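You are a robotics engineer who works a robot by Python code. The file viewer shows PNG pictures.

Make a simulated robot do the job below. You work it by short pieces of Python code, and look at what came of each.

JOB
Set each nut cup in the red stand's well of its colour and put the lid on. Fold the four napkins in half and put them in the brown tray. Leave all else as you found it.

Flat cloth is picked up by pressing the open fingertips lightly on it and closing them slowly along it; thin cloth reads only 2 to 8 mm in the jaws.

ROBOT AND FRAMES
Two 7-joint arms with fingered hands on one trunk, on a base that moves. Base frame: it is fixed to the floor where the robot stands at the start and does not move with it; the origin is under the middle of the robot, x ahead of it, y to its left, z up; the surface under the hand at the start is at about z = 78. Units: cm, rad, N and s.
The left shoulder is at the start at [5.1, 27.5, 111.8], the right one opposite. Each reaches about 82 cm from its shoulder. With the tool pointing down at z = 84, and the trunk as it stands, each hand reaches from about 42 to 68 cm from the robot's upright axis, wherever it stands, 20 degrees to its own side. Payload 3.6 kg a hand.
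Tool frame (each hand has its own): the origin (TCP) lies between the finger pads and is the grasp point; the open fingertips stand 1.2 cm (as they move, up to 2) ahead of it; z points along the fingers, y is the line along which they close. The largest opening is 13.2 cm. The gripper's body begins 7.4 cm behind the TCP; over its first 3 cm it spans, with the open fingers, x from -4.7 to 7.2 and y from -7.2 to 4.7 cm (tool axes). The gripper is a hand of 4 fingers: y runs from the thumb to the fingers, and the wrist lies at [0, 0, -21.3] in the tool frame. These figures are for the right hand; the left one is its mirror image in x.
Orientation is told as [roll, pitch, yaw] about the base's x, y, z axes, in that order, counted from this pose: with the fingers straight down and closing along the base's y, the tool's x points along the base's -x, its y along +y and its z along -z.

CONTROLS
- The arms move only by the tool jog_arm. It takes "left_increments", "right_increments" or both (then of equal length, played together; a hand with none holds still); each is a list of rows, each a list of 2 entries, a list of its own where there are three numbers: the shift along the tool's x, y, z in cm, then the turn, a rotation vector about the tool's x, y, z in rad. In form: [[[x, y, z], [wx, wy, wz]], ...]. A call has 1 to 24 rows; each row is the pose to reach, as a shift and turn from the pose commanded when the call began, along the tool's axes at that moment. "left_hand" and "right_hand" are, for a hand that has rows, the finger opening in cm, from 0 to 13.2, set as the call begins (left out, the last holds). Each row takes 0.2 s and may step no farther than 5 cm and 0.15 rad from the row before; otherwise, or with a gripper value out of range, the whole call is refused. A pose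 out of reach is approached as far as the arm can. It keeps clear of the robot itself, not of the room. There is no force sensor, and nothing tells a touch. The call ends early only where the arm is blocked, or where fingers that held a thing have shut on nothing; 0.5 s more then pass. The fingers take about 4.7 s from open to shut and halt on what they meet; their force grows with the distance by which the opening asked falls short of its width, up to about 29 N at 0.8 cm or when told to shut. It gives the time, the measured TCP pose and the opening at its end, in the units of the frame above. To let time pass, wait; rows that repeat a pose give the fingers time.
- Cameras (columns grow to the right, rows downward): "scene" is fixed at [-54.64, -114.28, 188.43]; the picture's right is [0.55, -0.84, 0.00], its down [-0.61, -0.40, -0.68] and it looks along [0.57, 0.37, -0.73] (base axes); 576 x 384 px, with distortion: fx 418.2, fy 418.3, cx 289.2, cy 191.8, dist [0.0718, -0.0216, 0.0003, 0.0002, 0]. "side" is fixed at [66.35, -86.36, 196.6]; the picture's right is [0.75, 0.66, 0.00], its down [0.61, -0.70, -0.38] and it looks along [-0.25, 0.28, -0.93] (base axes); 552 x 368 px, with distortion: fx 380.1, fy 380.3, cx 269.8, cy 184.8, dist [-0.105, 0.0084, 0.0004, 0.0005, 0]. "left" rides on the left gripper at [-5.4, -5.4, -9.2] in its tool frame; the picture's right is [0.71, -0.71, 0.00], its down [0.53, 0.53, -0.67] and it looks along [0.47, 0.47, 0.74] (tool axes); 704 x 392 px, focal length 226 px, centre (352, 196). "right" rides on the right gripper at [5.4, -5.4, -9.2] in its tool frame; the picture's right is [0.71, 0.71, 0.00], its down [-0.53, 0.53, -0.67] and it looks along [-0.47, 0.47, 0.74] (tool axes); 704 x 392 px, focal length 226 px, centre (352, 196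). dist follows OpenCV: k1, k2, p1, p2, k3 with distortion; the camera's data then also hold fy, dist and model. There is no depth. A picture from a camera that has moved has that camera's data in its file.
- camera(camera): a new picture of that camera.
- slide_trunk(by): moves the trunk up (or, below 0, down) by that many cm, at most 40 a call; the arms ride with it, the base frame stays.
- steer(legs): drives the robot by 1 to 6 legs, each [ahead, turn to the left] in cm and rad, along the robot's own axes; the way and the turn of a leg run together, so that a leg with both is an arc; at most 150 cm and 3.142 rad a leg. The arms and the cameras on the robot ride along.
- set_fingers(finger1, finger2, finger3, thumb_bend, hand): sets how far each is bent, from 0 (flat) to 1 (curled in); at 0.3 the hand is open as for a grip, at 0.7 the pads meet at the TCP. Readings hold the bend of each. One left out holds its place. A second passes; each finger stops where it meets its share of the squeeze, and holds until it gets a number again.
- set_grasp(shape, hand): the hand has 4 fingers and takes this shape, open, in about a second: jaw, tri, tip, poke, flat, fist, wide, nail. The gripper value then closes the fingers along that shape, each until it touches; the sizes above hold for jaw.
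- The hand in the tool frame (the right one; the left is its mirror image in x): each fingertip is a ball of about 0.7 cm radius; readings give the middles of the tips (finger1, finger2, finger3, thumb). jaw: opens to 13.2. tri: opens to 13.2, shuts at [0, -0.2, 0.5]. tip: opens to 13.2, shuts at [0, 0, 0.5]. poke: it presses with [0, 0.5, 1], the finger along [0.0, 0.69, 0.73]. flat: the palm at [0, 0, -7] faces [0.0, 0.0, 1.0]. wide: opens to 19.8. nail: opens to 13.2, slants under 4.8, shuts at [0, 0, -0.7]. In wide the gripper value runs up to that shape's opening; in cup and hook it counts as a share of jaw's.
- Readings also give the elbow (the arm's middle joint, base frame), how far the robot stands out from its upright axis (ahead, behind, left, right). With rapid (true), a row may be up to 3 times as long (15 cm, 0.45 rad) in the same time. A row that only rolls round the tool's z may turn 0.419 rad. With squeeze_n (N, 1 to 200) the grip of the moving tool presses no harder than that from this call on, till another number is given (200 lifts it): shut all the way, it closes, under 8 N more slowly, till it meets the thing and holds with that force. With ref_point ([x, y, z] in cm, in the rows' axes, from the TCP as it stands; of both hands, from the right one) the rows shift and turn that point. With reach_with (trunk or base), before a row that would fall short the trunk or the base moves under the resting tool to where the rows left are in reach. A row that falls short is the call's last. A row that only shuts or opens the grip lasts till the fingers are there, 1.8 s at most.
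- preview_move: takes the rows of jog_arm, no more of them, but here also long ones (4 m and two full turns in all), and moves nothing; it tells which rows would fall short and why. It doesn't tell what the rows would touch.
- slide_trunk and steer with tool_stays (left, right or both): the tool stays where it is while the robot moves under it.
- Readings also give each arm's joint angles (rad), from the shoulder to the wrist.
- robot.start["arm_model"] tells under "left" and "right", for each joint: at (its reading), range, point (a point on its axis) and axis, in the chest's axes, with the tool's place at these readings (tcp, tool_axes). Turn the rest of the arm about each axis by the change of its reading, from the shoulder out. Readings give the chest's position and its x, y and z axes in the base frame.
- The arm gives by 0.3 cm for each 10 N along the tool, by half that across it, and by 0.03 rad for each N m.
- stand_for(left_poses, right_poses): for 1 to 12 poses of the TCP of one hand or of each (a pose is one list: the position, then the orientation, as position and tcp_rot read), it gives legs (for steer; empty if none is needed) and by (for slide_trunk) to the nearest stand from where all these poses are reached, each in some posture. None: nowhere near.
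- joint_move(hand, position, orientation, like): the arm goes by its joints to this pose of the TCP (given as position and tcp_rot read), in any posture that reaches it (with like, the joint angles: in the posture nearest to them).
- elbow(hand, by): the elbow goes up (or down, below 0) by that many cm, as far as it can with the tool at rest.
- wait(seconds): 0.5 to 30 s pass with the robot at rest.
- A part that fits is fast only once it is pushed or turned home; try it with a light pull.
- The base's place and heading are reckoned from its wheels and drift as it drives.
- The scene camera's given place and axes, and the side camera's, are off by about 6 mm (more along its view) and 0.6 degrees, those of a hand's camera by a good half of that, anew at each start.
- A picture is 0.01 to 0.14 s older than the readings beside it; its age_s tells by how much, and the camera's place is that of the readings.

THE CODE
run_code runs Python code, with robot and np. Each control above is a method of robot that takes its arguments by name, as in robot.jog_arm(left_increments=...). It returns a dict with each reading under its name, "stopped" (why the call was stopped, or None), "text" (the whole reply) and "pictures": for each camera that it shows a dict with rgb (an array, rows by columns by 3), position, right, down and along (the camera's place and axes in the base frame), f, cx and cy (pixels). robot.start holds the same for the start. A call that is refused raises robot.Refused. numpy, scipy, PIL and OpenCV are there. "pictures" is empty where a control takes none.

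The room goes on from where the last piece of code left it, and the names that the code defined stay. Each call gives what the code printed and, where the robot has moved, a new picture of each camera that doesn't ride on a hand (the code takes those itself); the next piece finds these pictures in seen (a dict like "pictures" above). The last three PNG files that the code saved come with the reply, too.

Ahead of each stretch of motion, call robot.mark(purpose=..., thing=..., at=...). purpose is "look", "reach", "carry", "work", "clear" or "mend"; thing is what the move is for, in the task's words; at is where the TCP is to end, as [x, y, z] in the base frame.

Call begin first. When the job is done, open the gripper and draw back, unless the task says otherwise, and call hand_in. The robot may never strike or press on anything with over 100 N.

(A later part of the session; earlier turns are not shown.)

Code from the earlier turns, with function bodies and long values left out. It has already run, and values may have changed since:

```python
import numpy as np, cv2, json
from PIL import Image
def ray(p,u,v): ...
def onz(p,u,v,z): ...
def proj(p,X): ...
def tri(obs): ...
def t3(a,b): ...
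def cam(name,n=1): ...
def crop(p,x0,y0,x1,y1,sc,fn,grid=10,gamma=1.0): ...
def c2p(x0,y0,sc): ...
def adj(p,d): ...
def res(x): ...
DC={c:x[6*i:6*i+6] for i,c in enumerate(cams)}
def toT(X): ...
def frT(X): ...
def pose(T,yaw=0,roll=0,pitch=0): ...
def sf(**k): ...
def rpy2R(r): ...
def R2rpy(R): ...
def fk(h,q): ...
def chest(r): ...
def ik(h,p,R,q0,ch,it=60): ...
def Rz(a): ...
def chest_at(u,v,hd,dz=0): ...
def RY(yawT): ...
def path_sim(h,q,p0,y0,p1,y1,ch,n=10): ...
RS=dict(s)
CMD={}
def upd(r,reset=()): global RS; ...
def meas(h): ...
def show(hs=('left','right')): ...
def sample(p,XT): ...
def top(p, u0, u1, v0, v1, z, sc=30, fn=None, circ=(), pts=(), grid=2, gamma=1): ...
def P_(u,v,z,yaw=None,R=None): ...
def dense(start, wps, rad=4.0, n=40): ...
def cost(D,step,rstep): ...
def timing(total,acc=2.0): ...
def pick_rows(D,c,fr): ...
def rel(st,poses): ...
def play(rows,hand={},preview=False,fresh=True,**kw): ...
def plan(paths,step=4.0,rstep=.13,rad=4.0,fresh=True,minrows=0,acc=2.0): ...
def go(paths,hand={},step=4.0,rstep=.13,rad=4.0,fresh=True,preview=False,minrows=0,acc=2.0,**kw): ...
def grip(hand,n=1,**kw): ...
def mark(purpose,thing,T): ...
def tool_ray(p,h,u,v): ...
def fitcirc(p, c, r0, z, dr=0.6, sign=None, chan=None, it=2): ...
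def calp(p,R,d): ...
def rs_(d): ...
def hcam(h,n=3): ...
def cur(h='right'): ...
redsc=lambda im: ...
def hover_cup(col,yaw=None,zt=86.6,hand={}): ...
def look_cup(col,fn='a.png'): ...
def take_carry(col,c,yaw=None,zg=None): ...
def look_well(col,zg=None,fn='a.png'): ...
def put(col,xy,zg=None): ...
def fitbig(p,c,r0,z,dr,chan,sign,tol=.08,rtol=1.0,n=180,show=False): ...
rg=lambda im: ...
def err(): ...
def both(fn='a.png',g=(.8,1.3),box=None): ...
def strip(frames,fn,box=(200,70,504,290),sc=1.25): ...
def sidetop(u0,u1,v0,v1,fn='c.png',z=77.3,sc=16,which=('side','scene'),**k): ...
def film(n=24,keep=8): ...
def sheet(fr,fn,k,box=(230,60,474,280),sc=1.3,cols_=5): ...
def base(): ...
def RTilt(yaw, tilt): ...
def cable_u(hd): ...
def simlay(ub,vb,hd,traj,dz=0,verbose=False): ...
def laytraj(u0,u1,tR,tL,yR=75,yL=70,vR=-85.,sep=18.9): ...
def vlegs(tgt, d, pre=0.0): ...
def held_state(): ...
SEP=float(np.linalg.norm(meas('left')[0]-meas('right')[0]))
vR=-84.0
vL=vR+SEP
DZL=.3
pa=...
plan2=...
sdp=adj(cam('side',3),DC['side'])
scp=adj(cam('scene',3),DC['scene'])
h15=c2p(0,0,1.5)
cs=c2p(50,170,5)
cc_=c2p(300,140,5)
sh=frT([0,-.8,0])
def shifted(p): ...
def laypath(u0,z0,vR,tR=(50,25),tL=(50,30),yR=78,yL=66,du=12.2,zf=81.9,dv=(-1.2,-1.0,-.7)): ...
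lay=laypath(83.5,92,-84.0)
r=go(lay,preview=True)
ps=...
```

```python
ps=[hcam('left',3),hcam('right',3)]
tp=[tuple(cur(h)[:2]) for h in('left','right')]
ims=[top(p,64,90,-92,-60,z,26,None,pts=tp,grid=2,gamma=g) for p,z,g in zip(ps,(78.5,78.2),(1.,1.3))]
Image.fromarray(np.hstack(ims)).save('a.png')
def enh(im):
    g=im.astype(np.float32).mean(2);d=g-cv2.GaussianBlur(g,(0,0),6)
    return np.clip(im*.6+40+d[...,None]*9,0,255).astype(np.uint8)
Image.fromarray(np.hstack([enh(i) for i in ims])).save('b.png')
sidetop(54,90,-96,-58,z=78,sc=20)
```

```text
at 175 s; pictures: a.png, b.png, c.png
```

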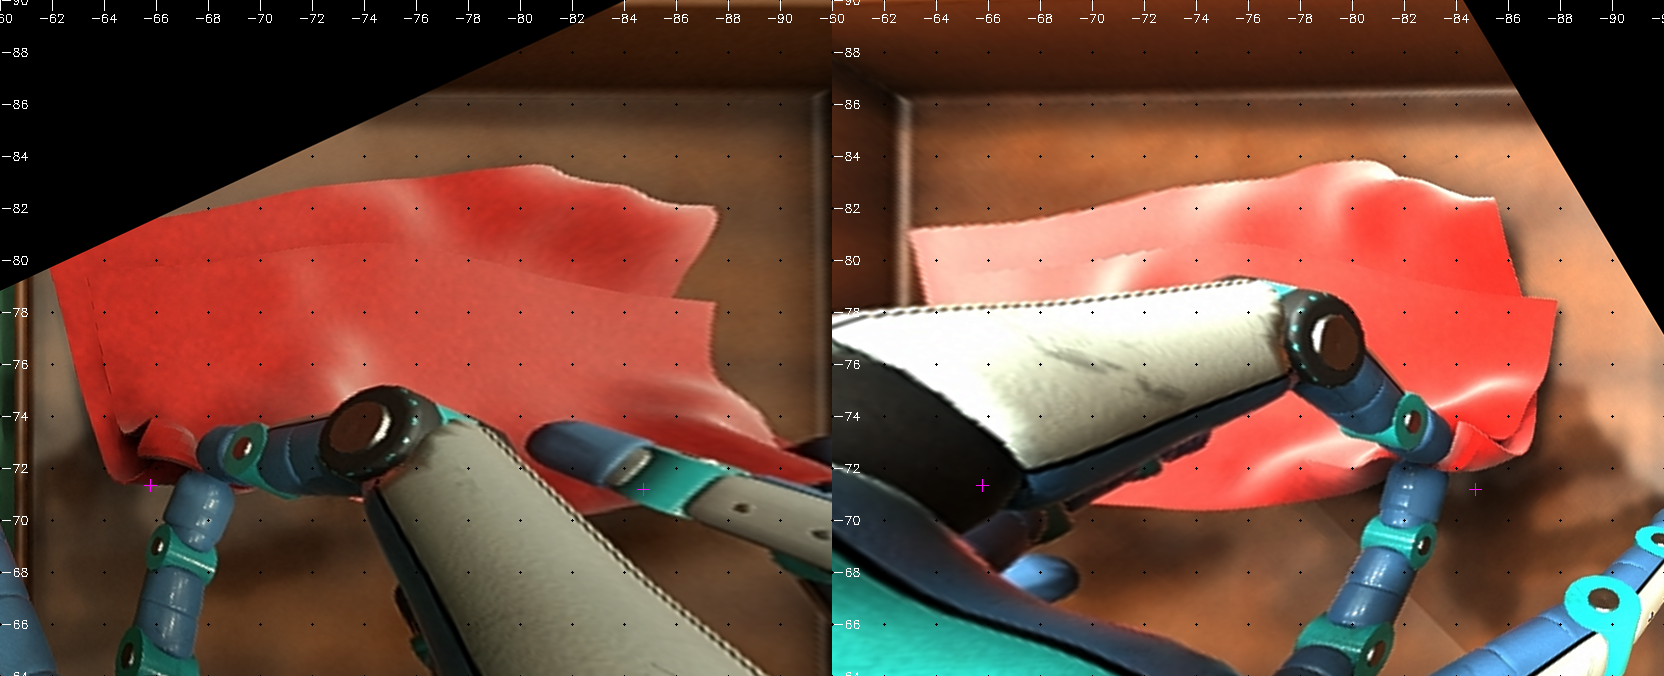

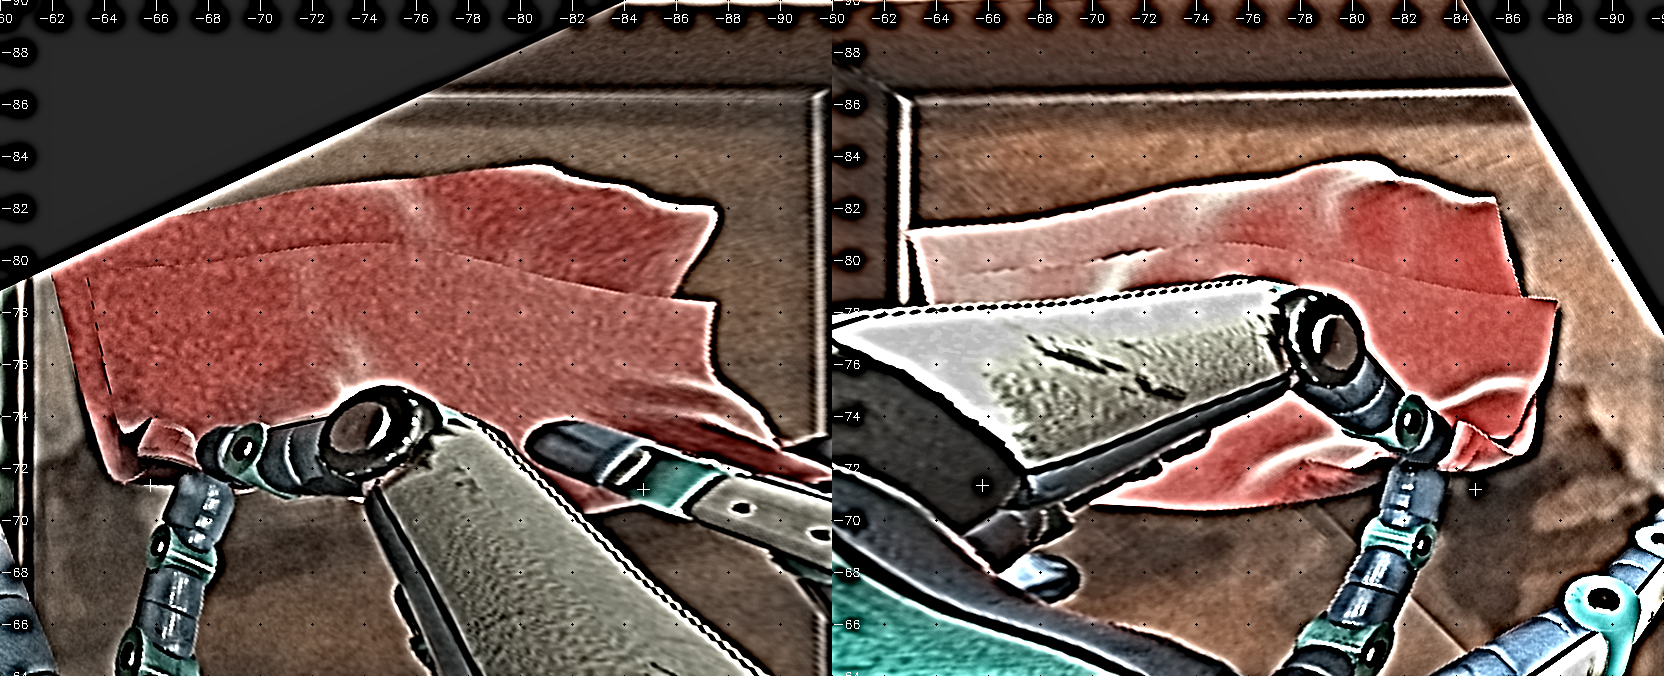

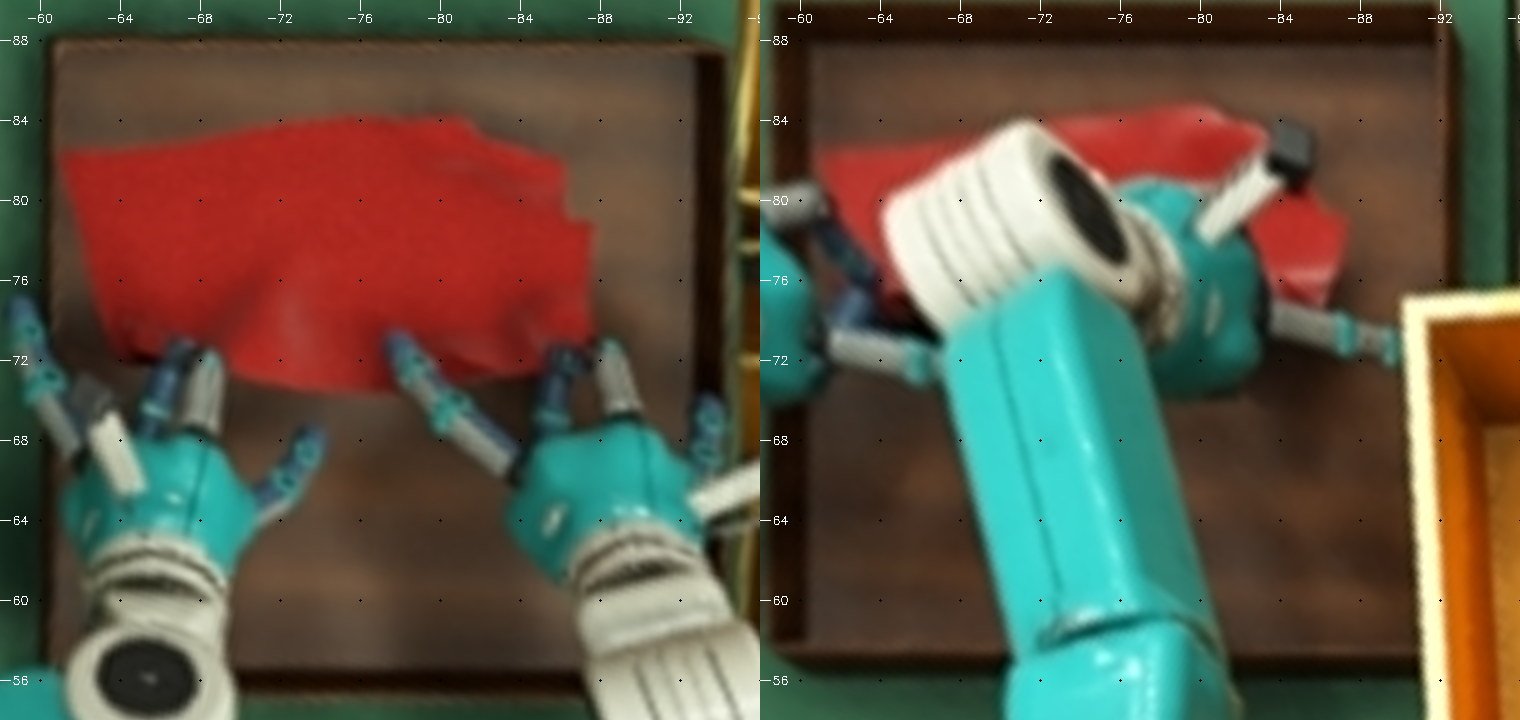

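```python
fin={'right':[P_(68.2,-84.2,80.0,R=RTilt(80,20))],'left':[P_(68.4,-84.2+SEP,80.3,R=RTilt(70,26))]}
play(plan2(fin,step=1.2,acc=1.5));show()
mark('clear','red napkin',[66,-84,86])
r=upd(robot.set_fingers(hand='right',finger2=.56,thumb_bend=.56));print(RS['right_fingertips'],RS['right_bend'])
r=grip({'left':4.6});print(RS['left_fingertips'],RS['left_width'])
ps=both()
```

```text
t 176.3 base [ 13.65 -42.41] -18.3 chest [-8.69, -44.43, 109.42] [0.6641, -0.7458, -0.0523]
left [ 68.43 -65.34  80.22] [-26.01  -0.    69.79] w 0.92 elbow [ 52.81 -34.32 103.91] q [1.442, 0.099, -1.3, 0.942, -2.183, 1.243, 1.178]
right [ 68.27 -84.23  79.92] [-20.28   0.11  79.88] w 0.99 elbow [ 33.6  -90.06 106.3 ] q [1.34, 0.709, -1.356, 1.127, -1.822, 1.059, 0.614]
[[7.63, 0.04, 0.41], [0.03, 0.92, 0.08], [-7.44, 0.0, 0.43], [0.04, -3.05, 0.5]] [0.27, 0.71, 0.28, 0.56]
[[-9.47, -0.04, -0.78], [0.02, 2.77, 0.49], [9.63, 0.01, -0.92], [0.04, -2.99, 0.43]] 4.73
at 179 s; pictures: scene, side, a.png
```

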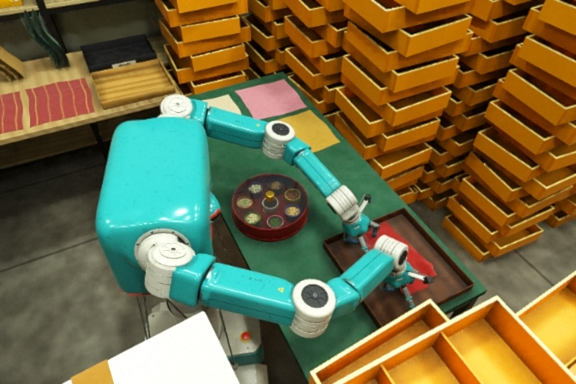

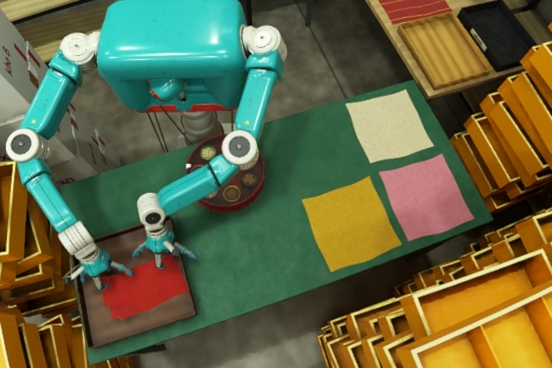

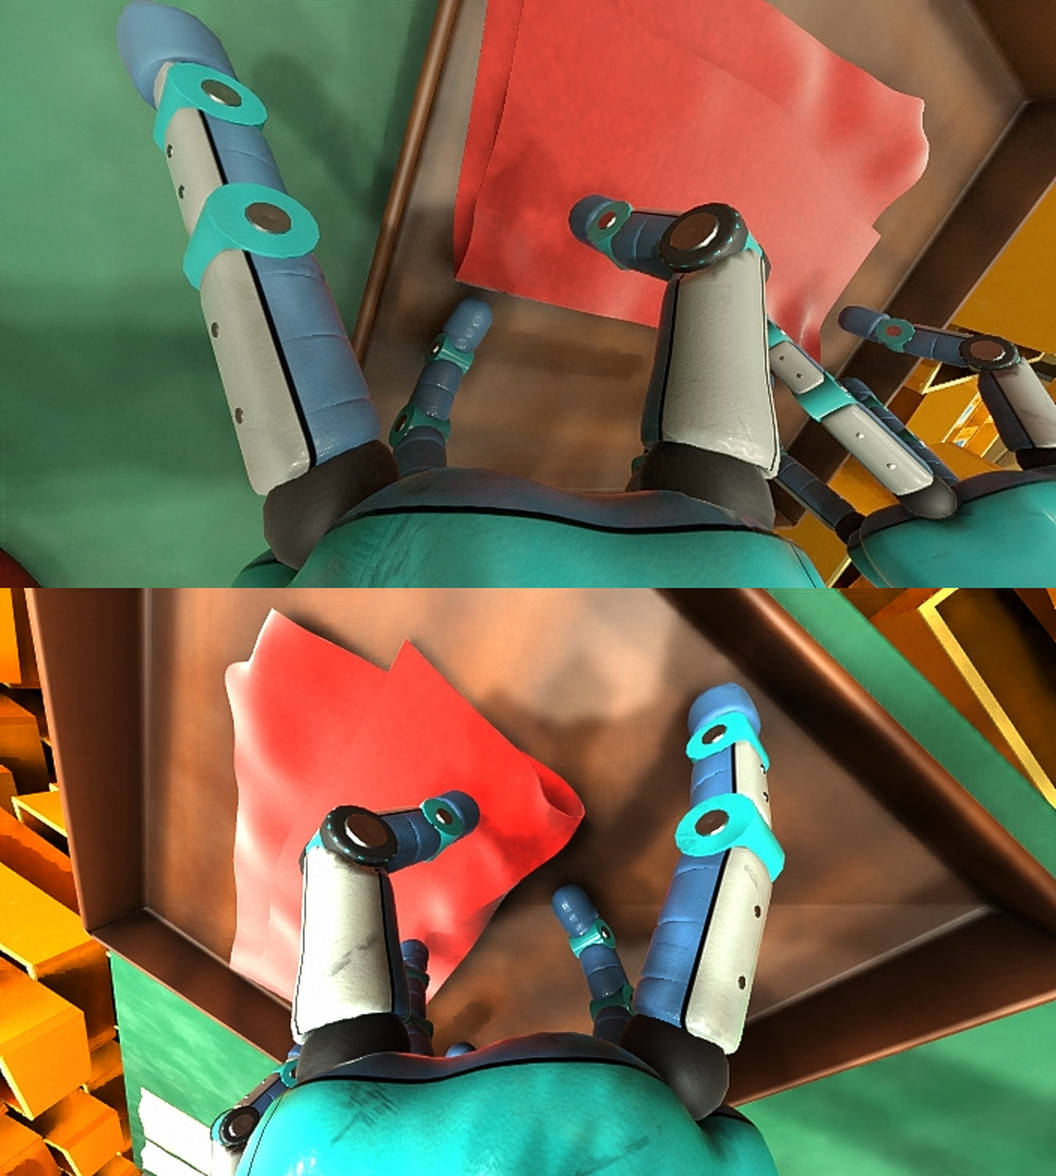

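```python
def traytop(u0=62,u1=90,zs=(78.3,78.0),sc=26,n=3):
    ps=[hcam('left',n),hcam('right',n)]
    tp=[tuple(cur(h)[:2]) for h in('left','right')]
    ims=[top(p,u0,u1,-92,-60,z,sc,None,pts=tp,grid=2,gamma=g) for p,z,g in zip(ps,zs,(1.,1.3))]
    Image.fromarray(np.vstack([np.hstack(ims),np.hstack([enh(i) for i in ims])])).save('a.png');return ps
ps=traytop()
sidetop(54,90,-96,-58,z=78,sc=20)
```

```text
at 179 s; pictures: a.png, c.png
```

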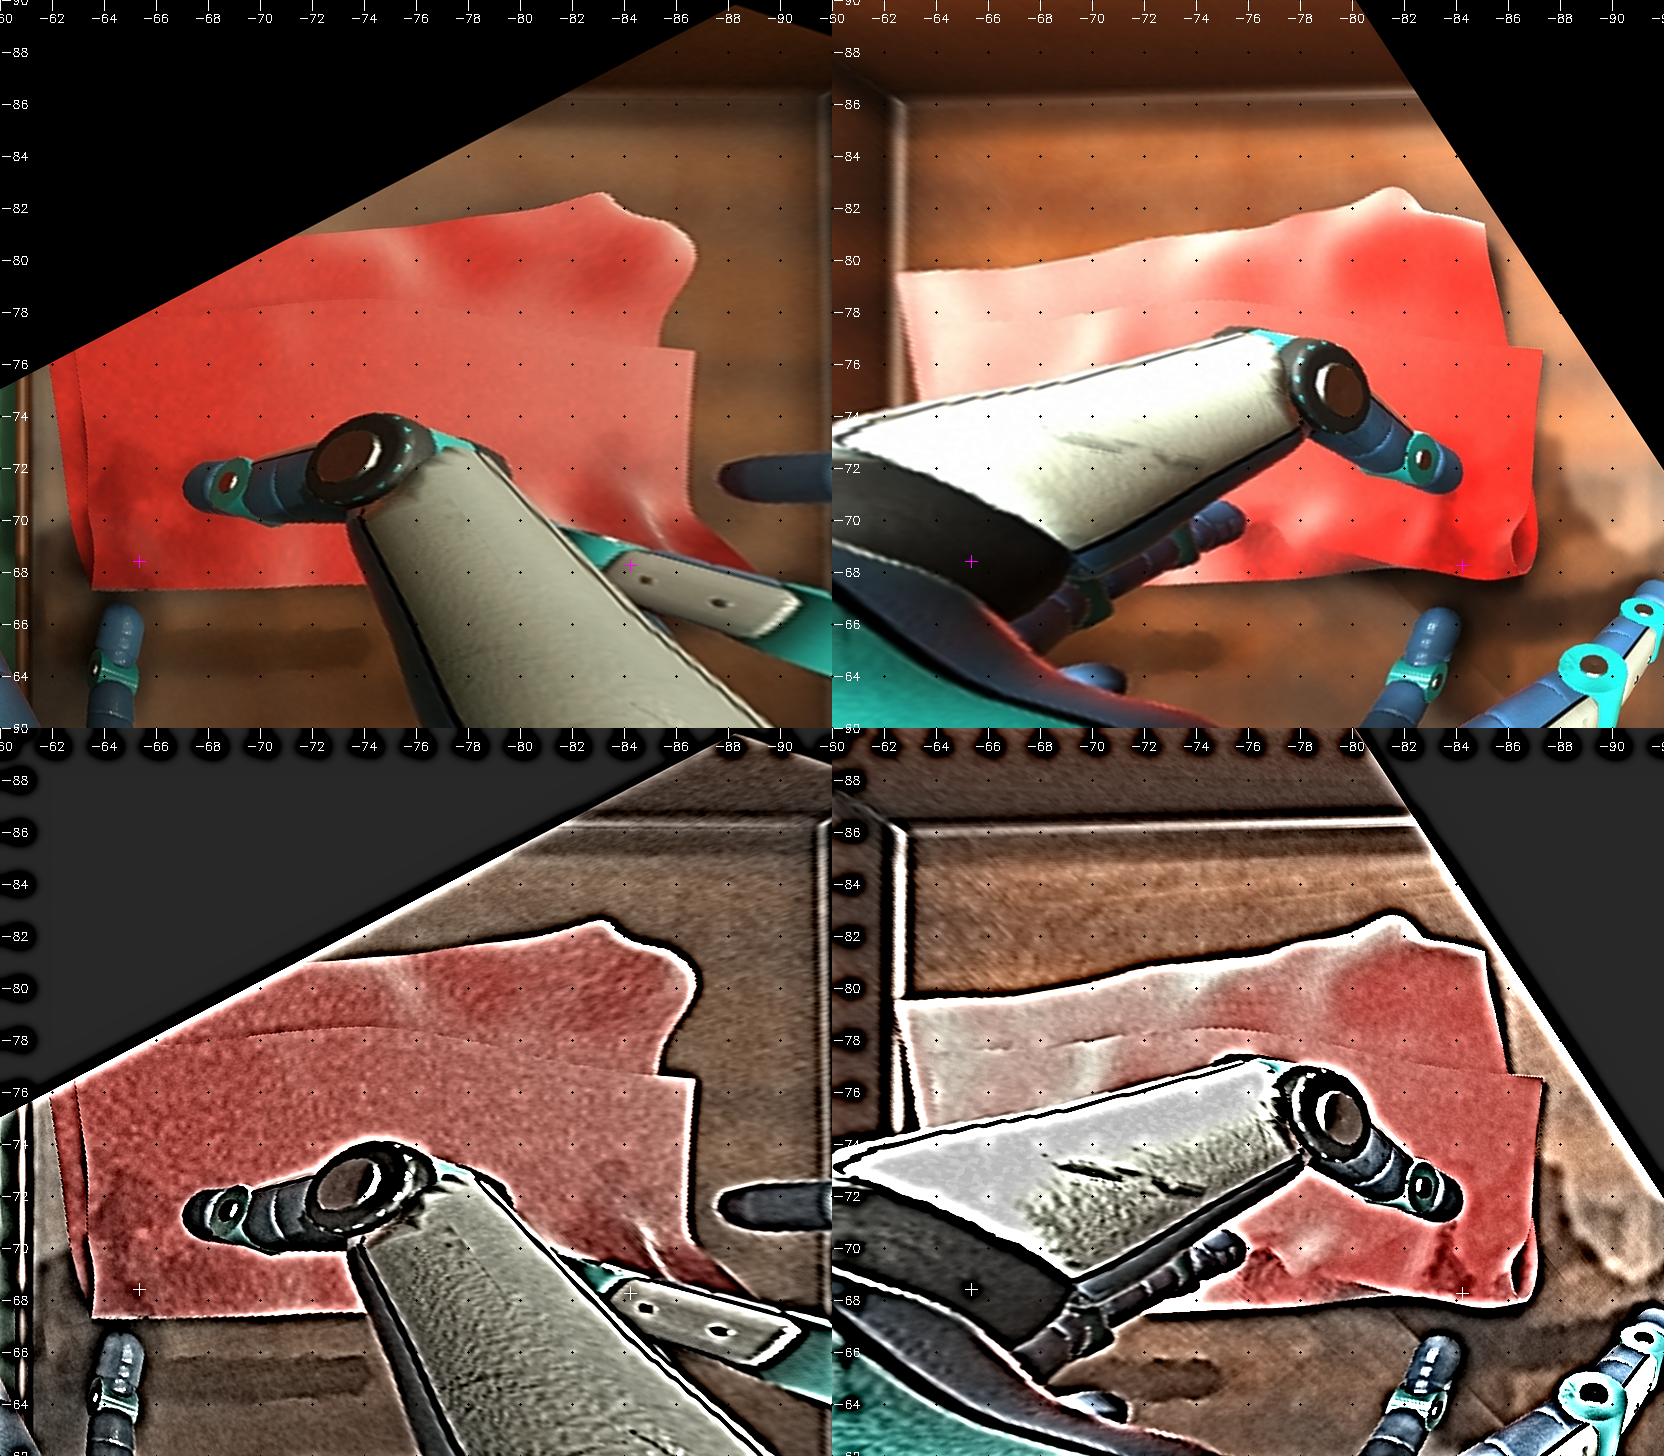

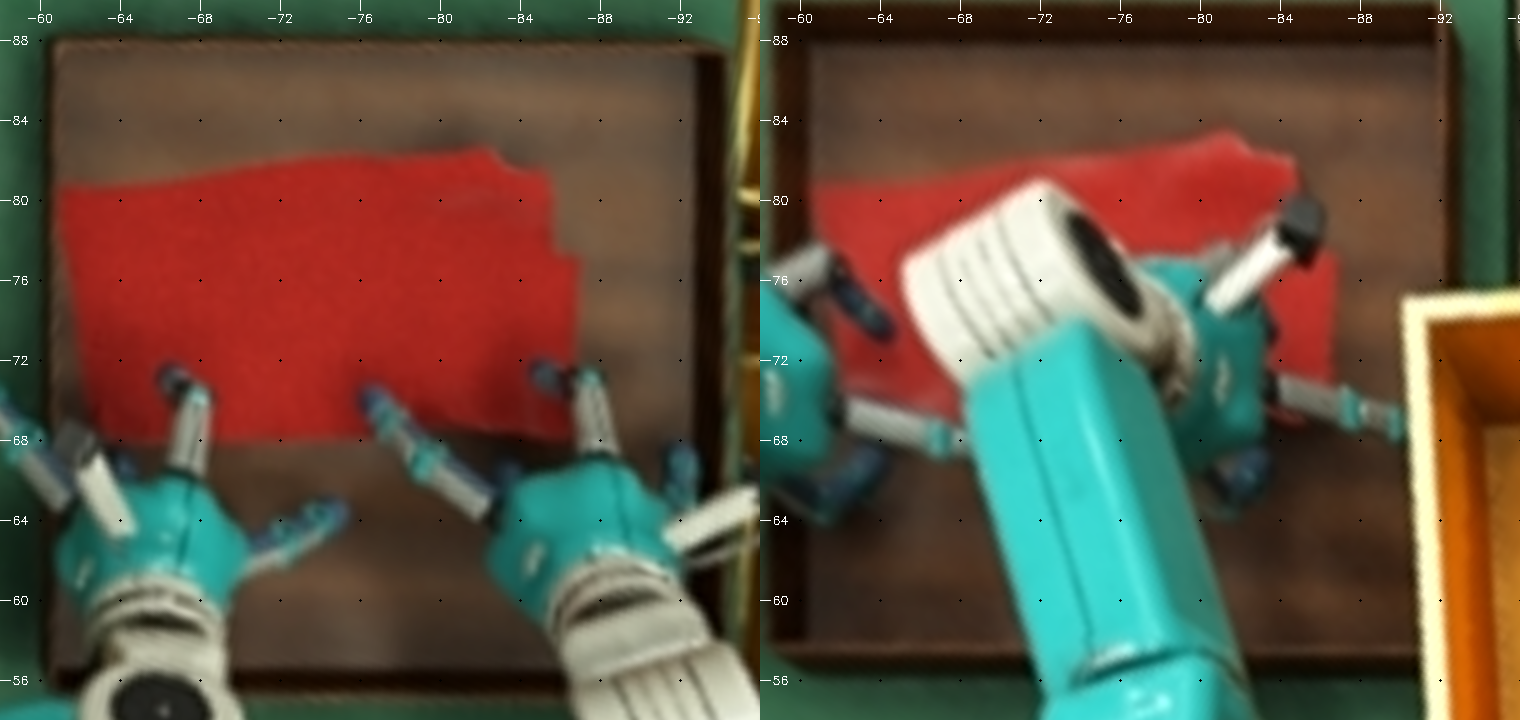

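```python
pR_a=ps[1]
print(RS['right_fingertips'])
f2=np.array(RS['right_fingertips'][1])
def tip_pose(T,R,f): return (frT(T)-R@f,R)
Rp=RTilt(82,46)
mark('mend','red napkin',[77,-85,81])
pa={'right':[P_(68.2,-84.0,83.5,R=RTilt(80,26)),tip_pose([75.0,-84.6,82],Rp,f2),tip_pose([75.0,-84.6,80],Rp,f2)],'left':[P_(67,-65,85,R=RTilt(70,26)),P_(68,-58,93,R=RTilt(66,26))]}
r=go({'right':pa['right']+[tip_pose([75,-84.6,78.5],Rp,f2),tip_pose([79.6,-84.2,78.5],Rp,f2)]},preview=True)
if 'every row' in r['text']:
    go(pa,step=2.5,rad=2);show()
    pR_b=hcam('right',3)
    ims=[top(p,64,90,-92,-66,78.0,30,None,grid=2,gamma=1.3) for p in(pR_a,pR_b)]
    Image.fromarray(np.vstack([np.hstack(ims),np.hstack([enh(i) for i in ims])])).save('a.png')
    print(toT(pR_a['position']),toT(pR_b['position']),RS['right_fingertips'])
```

```text
[[7.63, 0.04, 0.41], [0.04, 2.74, 0.47], [-7.44, 0.0, 0.43], [0.04, -3.05, 0.5]]
every row is in reach
t 181.1 base [ 13.65 -42.4 ] -18.3 chest [-8.69, -44.42, 109.42] [0.6641, -0.7458, -0.0522]
left [ 67.99 -57.99  93.01] [-25.61   0.29  66.24] w 4.69 elbow [ 57.55 -25.35 110.22] q [1.531, 0.464, -1.173, 1.457, -2.037, 1.48, 1.194]
right [ 76.55 -84.76  82.23] [-45.66  -0.29  82.  ] w 6.63 elbow [ 34.02 -88.99 104.4 ] q [1.295, 0.651, -1.34, 1.049, -2.204, 0.665, 0.796]
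[ 69.22 -90.14  90.71] [ 73.   -90.05  92.67] [[7.63, 0.04, 0.41], [0.02, 2.99, 0.55], [-7.44, 0.0, 0.43], [0.04, -3.05, 0.5]]
at 181 s; pictures: scene, side, a.png
```

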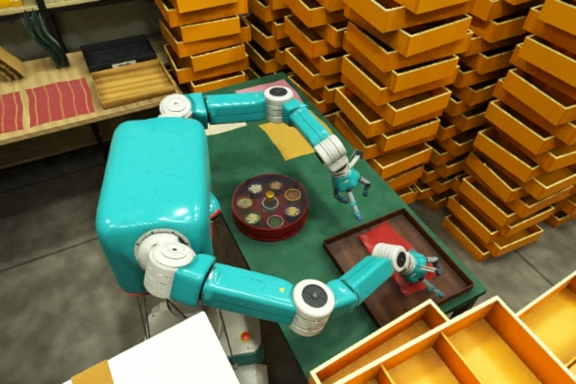

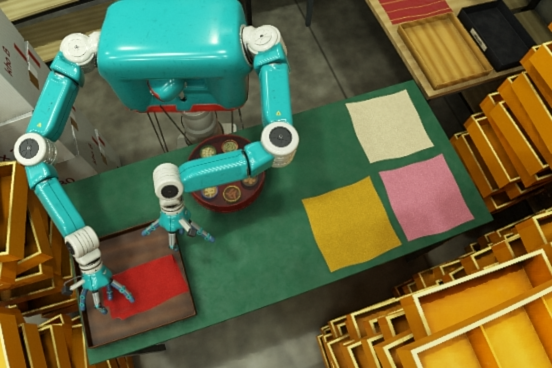

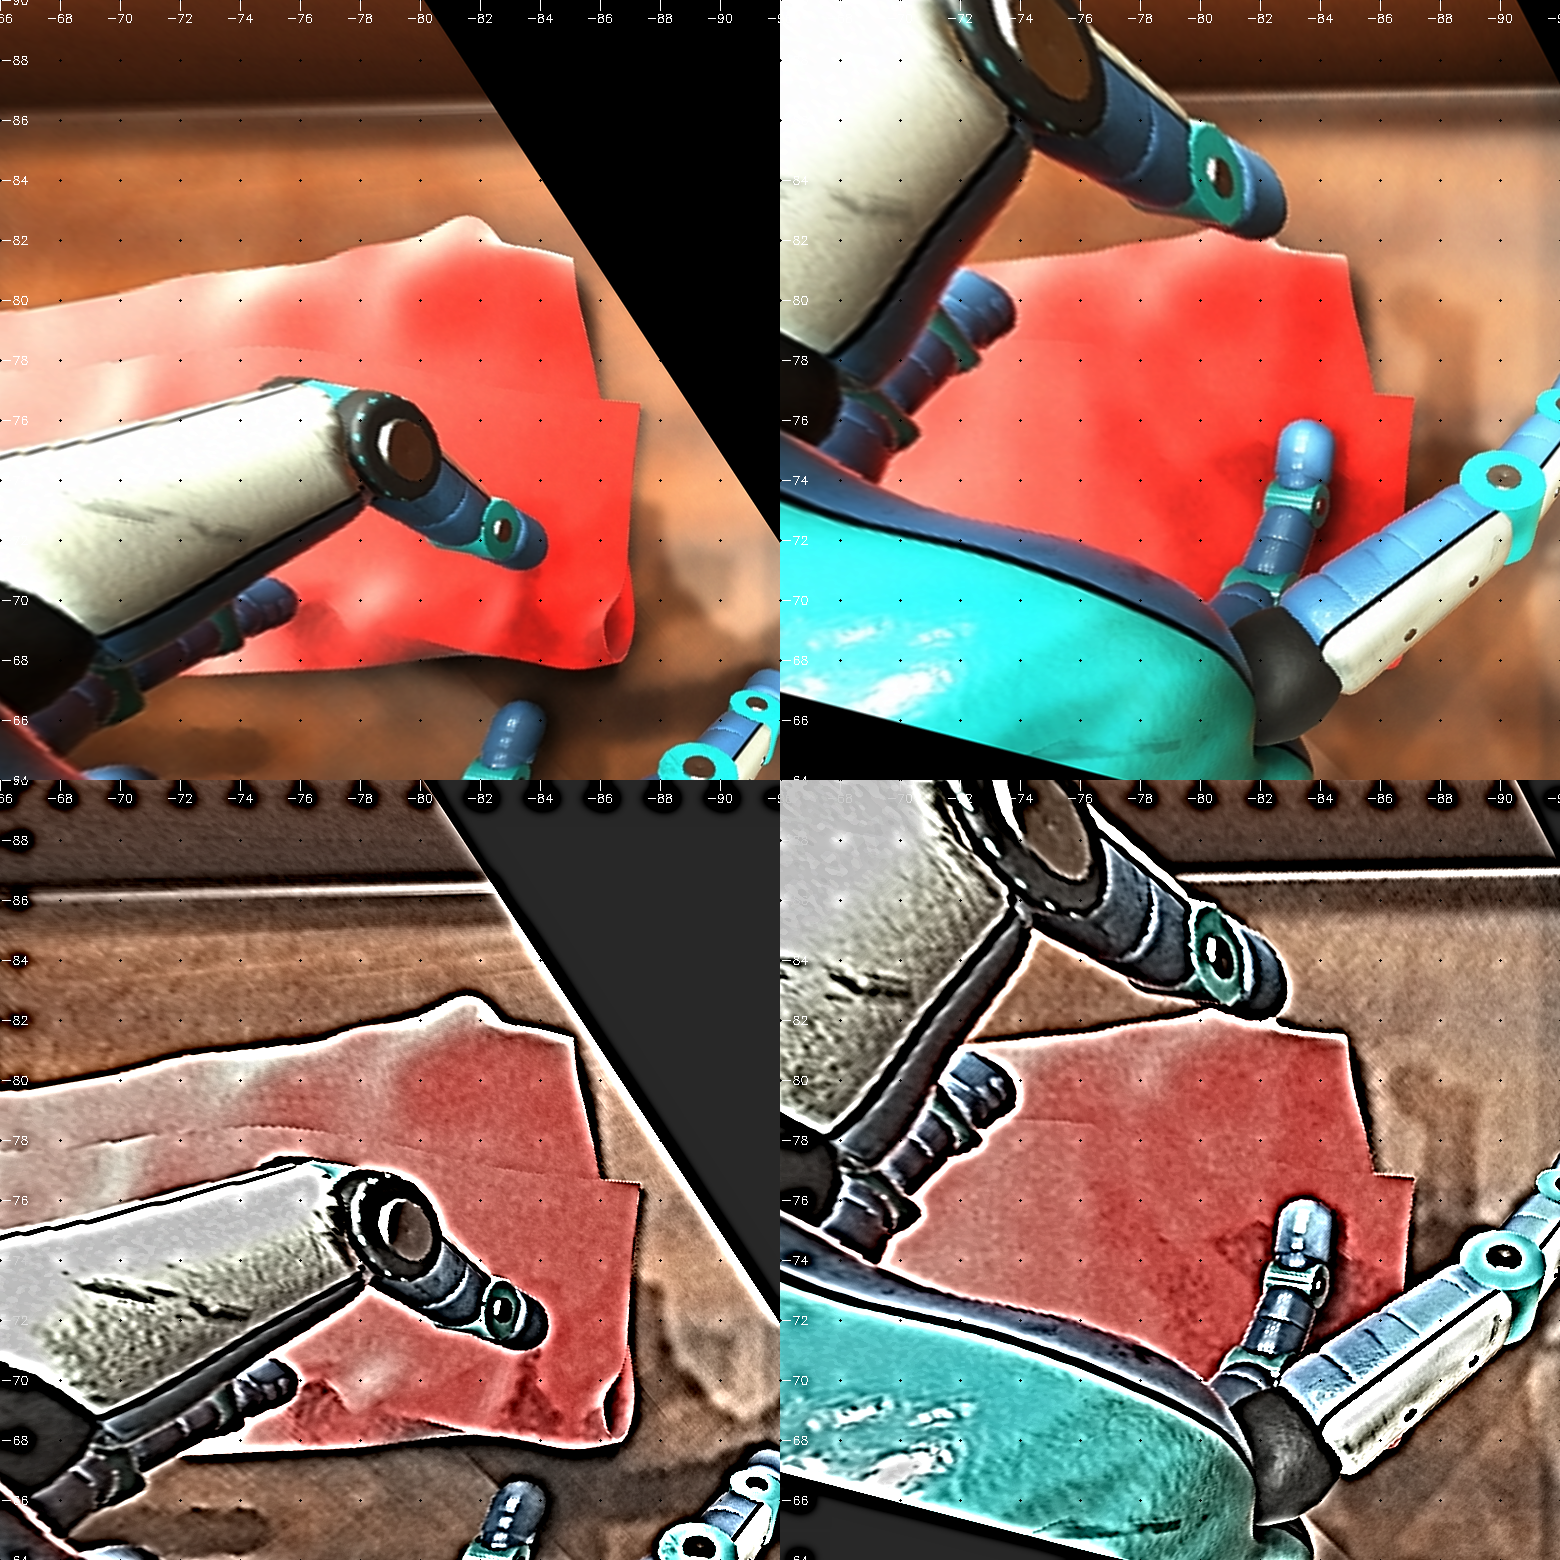

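```python
f2=np.array(RS['right_fingertips'][1])
def tipz(h='right',i=1):
    p,R=meas(h);return toT(p+R@np.array(RS[h+'_fingertips'][i]))
r=go({'right':[tip_pose([75.0,-84.6,78.55],Rp,f2)]},step=.6,acc=1.5)
print(tipz(),cur()-toT(CMD['right'][0]))
z=78.55
while (cur()-toT(CMD['right'][0]))[2]<.12 and z>77.8:
    z-=.25;play({'right':[tip_pose([75.0,-84.6,z],Rp,f2)]*2},fresh=False);print(z,tipz(),cur()-toT(CMD['right'][0]),RS['right_fingertips'][1])
ZT=z
p=hcam('right',2);crop(p,280,120,500,300,5,'a.png',gamma=1.3);
```

```text
[ 75.07 -84.58  78.8 ] [-0.04 -0.01  0.11]
78.3 [ 75.08 -84.64  78.9 ] [-0.1  -0.03  0.24] [0.01, 2.6, 0.43]
at 183 s; pictures: scene, side, a.png
```

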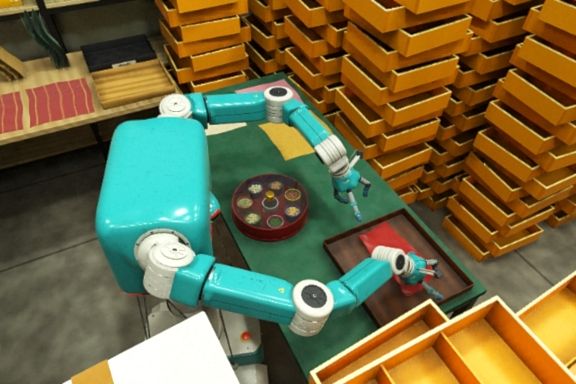

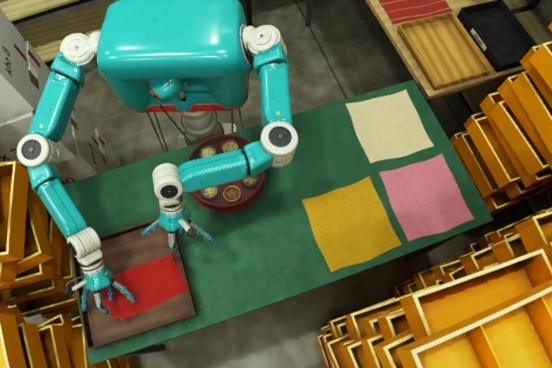

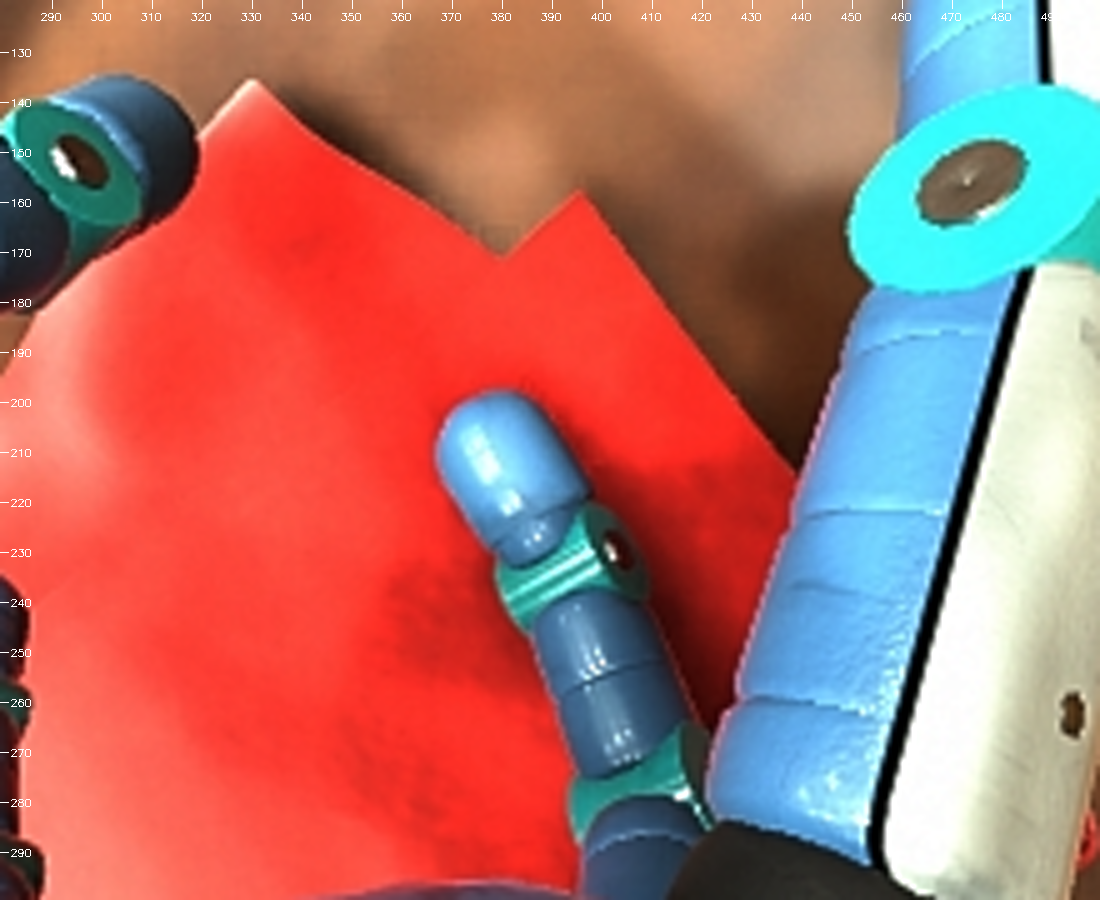

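```python
rows=[tip_pose([75.0,-84.6,78.6],Rp,f2)]+[tip_pose([75.0+d,-84.6+d*.15,78.6],Rp,f2) for d in(.3,.8,1.3,1.8,2.2)]
play({'right':rows},fresh=False);print(tipz(),cur()-toT(CMD['right'][0]),RS['right_fingertips'][1])
p=hcam('right',2);pl=hcam('left',2)
ims=[top(q,64,90,-92,-60,z,26,None,grid=2,gamma=g) for q,z,g in((pl,78.3,1),(p,78.0,1.3))]
Image.fromarray(np.vstack([np.hstack(ims),np.hstack([enh(i) for i in ims])])).save('a.png')
```

```text
[ 77.34 -84.23  78.9 ] [-0.09 -0.01  0.08] [-0.05, 2.68, 0.55]
at 185 s; pictures: scene, side, a.png
```

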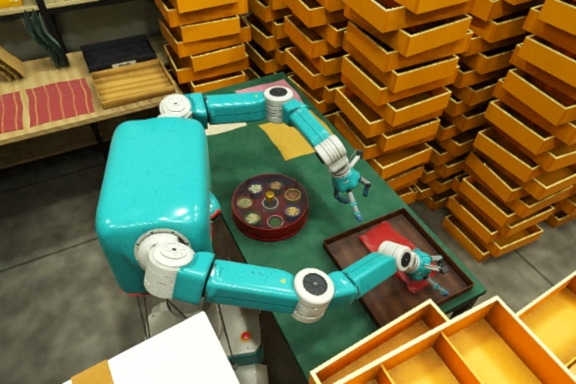

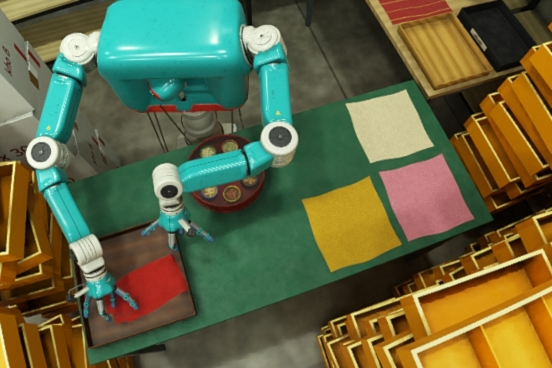

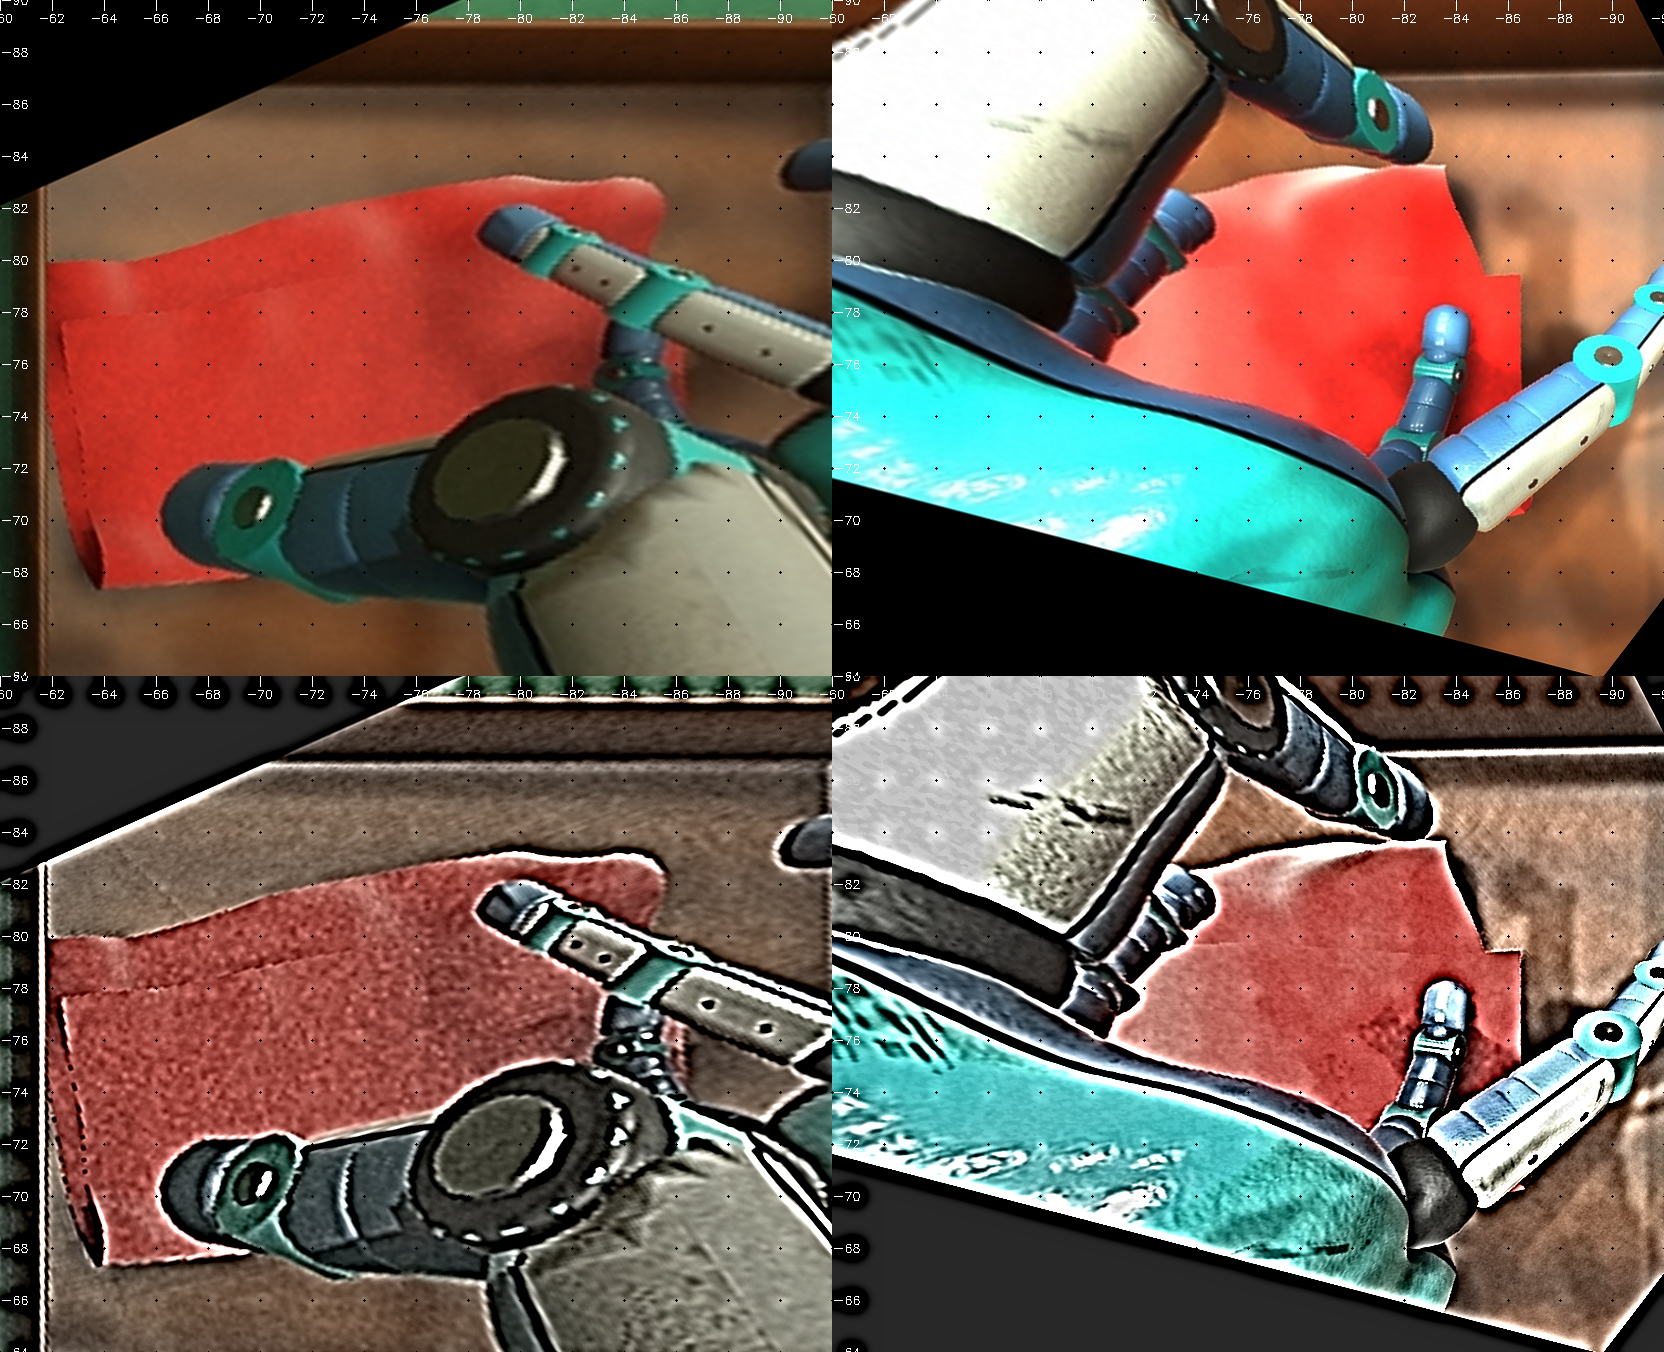

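```python
go({'right':[tip_pose([77.6,-84.5,80.2],Rp,f2)]},step=1,acc=1)
r=upd(robot.slide_trunk(by=-6,tool_stays='both'),('left','right'));show()
r=upd(robot.set_fingers(hand='right',finger1=.45));print(RS['right_fingertips'])
f2=np.array(RS['right_fingertips'][1]);Rp=RTilt(82,47)
r=go({'right':[tip_pose([78.3,-86.1,79.5],Rp,f2),tip_pose([78.3,-86.1,78.4],Rp,f2),tip_pose([82,-85.9,78.4],Rp,f2)]},preview=True)
p=hcam('right',2)
im=top(p,72,88,-92,-76,78.0,50,None,grid=1,gamma=1.3);Image.fromarray(np.hstack([im,enh(im)])).save('a.png');print(tipz(),toT(p['position']))
```

```text
t 187.7 base [ 13.65 -42.41] -18.3 chest [-8.21, -44.94, 103.57] [0.6625, -0.744, -0.0871]
left [ 67.99 -57.99  92.99] [-25.61   0.29  66.24] w 4.69 elbow [ 58.22 -25.67 107.4 ] q [1.649, 0.499, -1.11, 1.471, -1.957, 1.571, 1.182]
right [ 79.33 -84.73  82.61] [-46.07   0.    81.77] w 6.6 elbow [ 36.09 -88.39 102.  ] q [1.447, 0.658, -1.342, 1.004, -2.072, 0.728, 0.71]
[[6.58, -0.05, 0.74], [0.05, 2.91, 0.54], [-7.44, 0.0, 0.43], [0.04, -3.05, 0.5]]
every row is in reach
[ 77.72 -84.54  80.13] [ 75.71 -89.93  93.03]
at 189 s; pictures: scene, side, a.png
```

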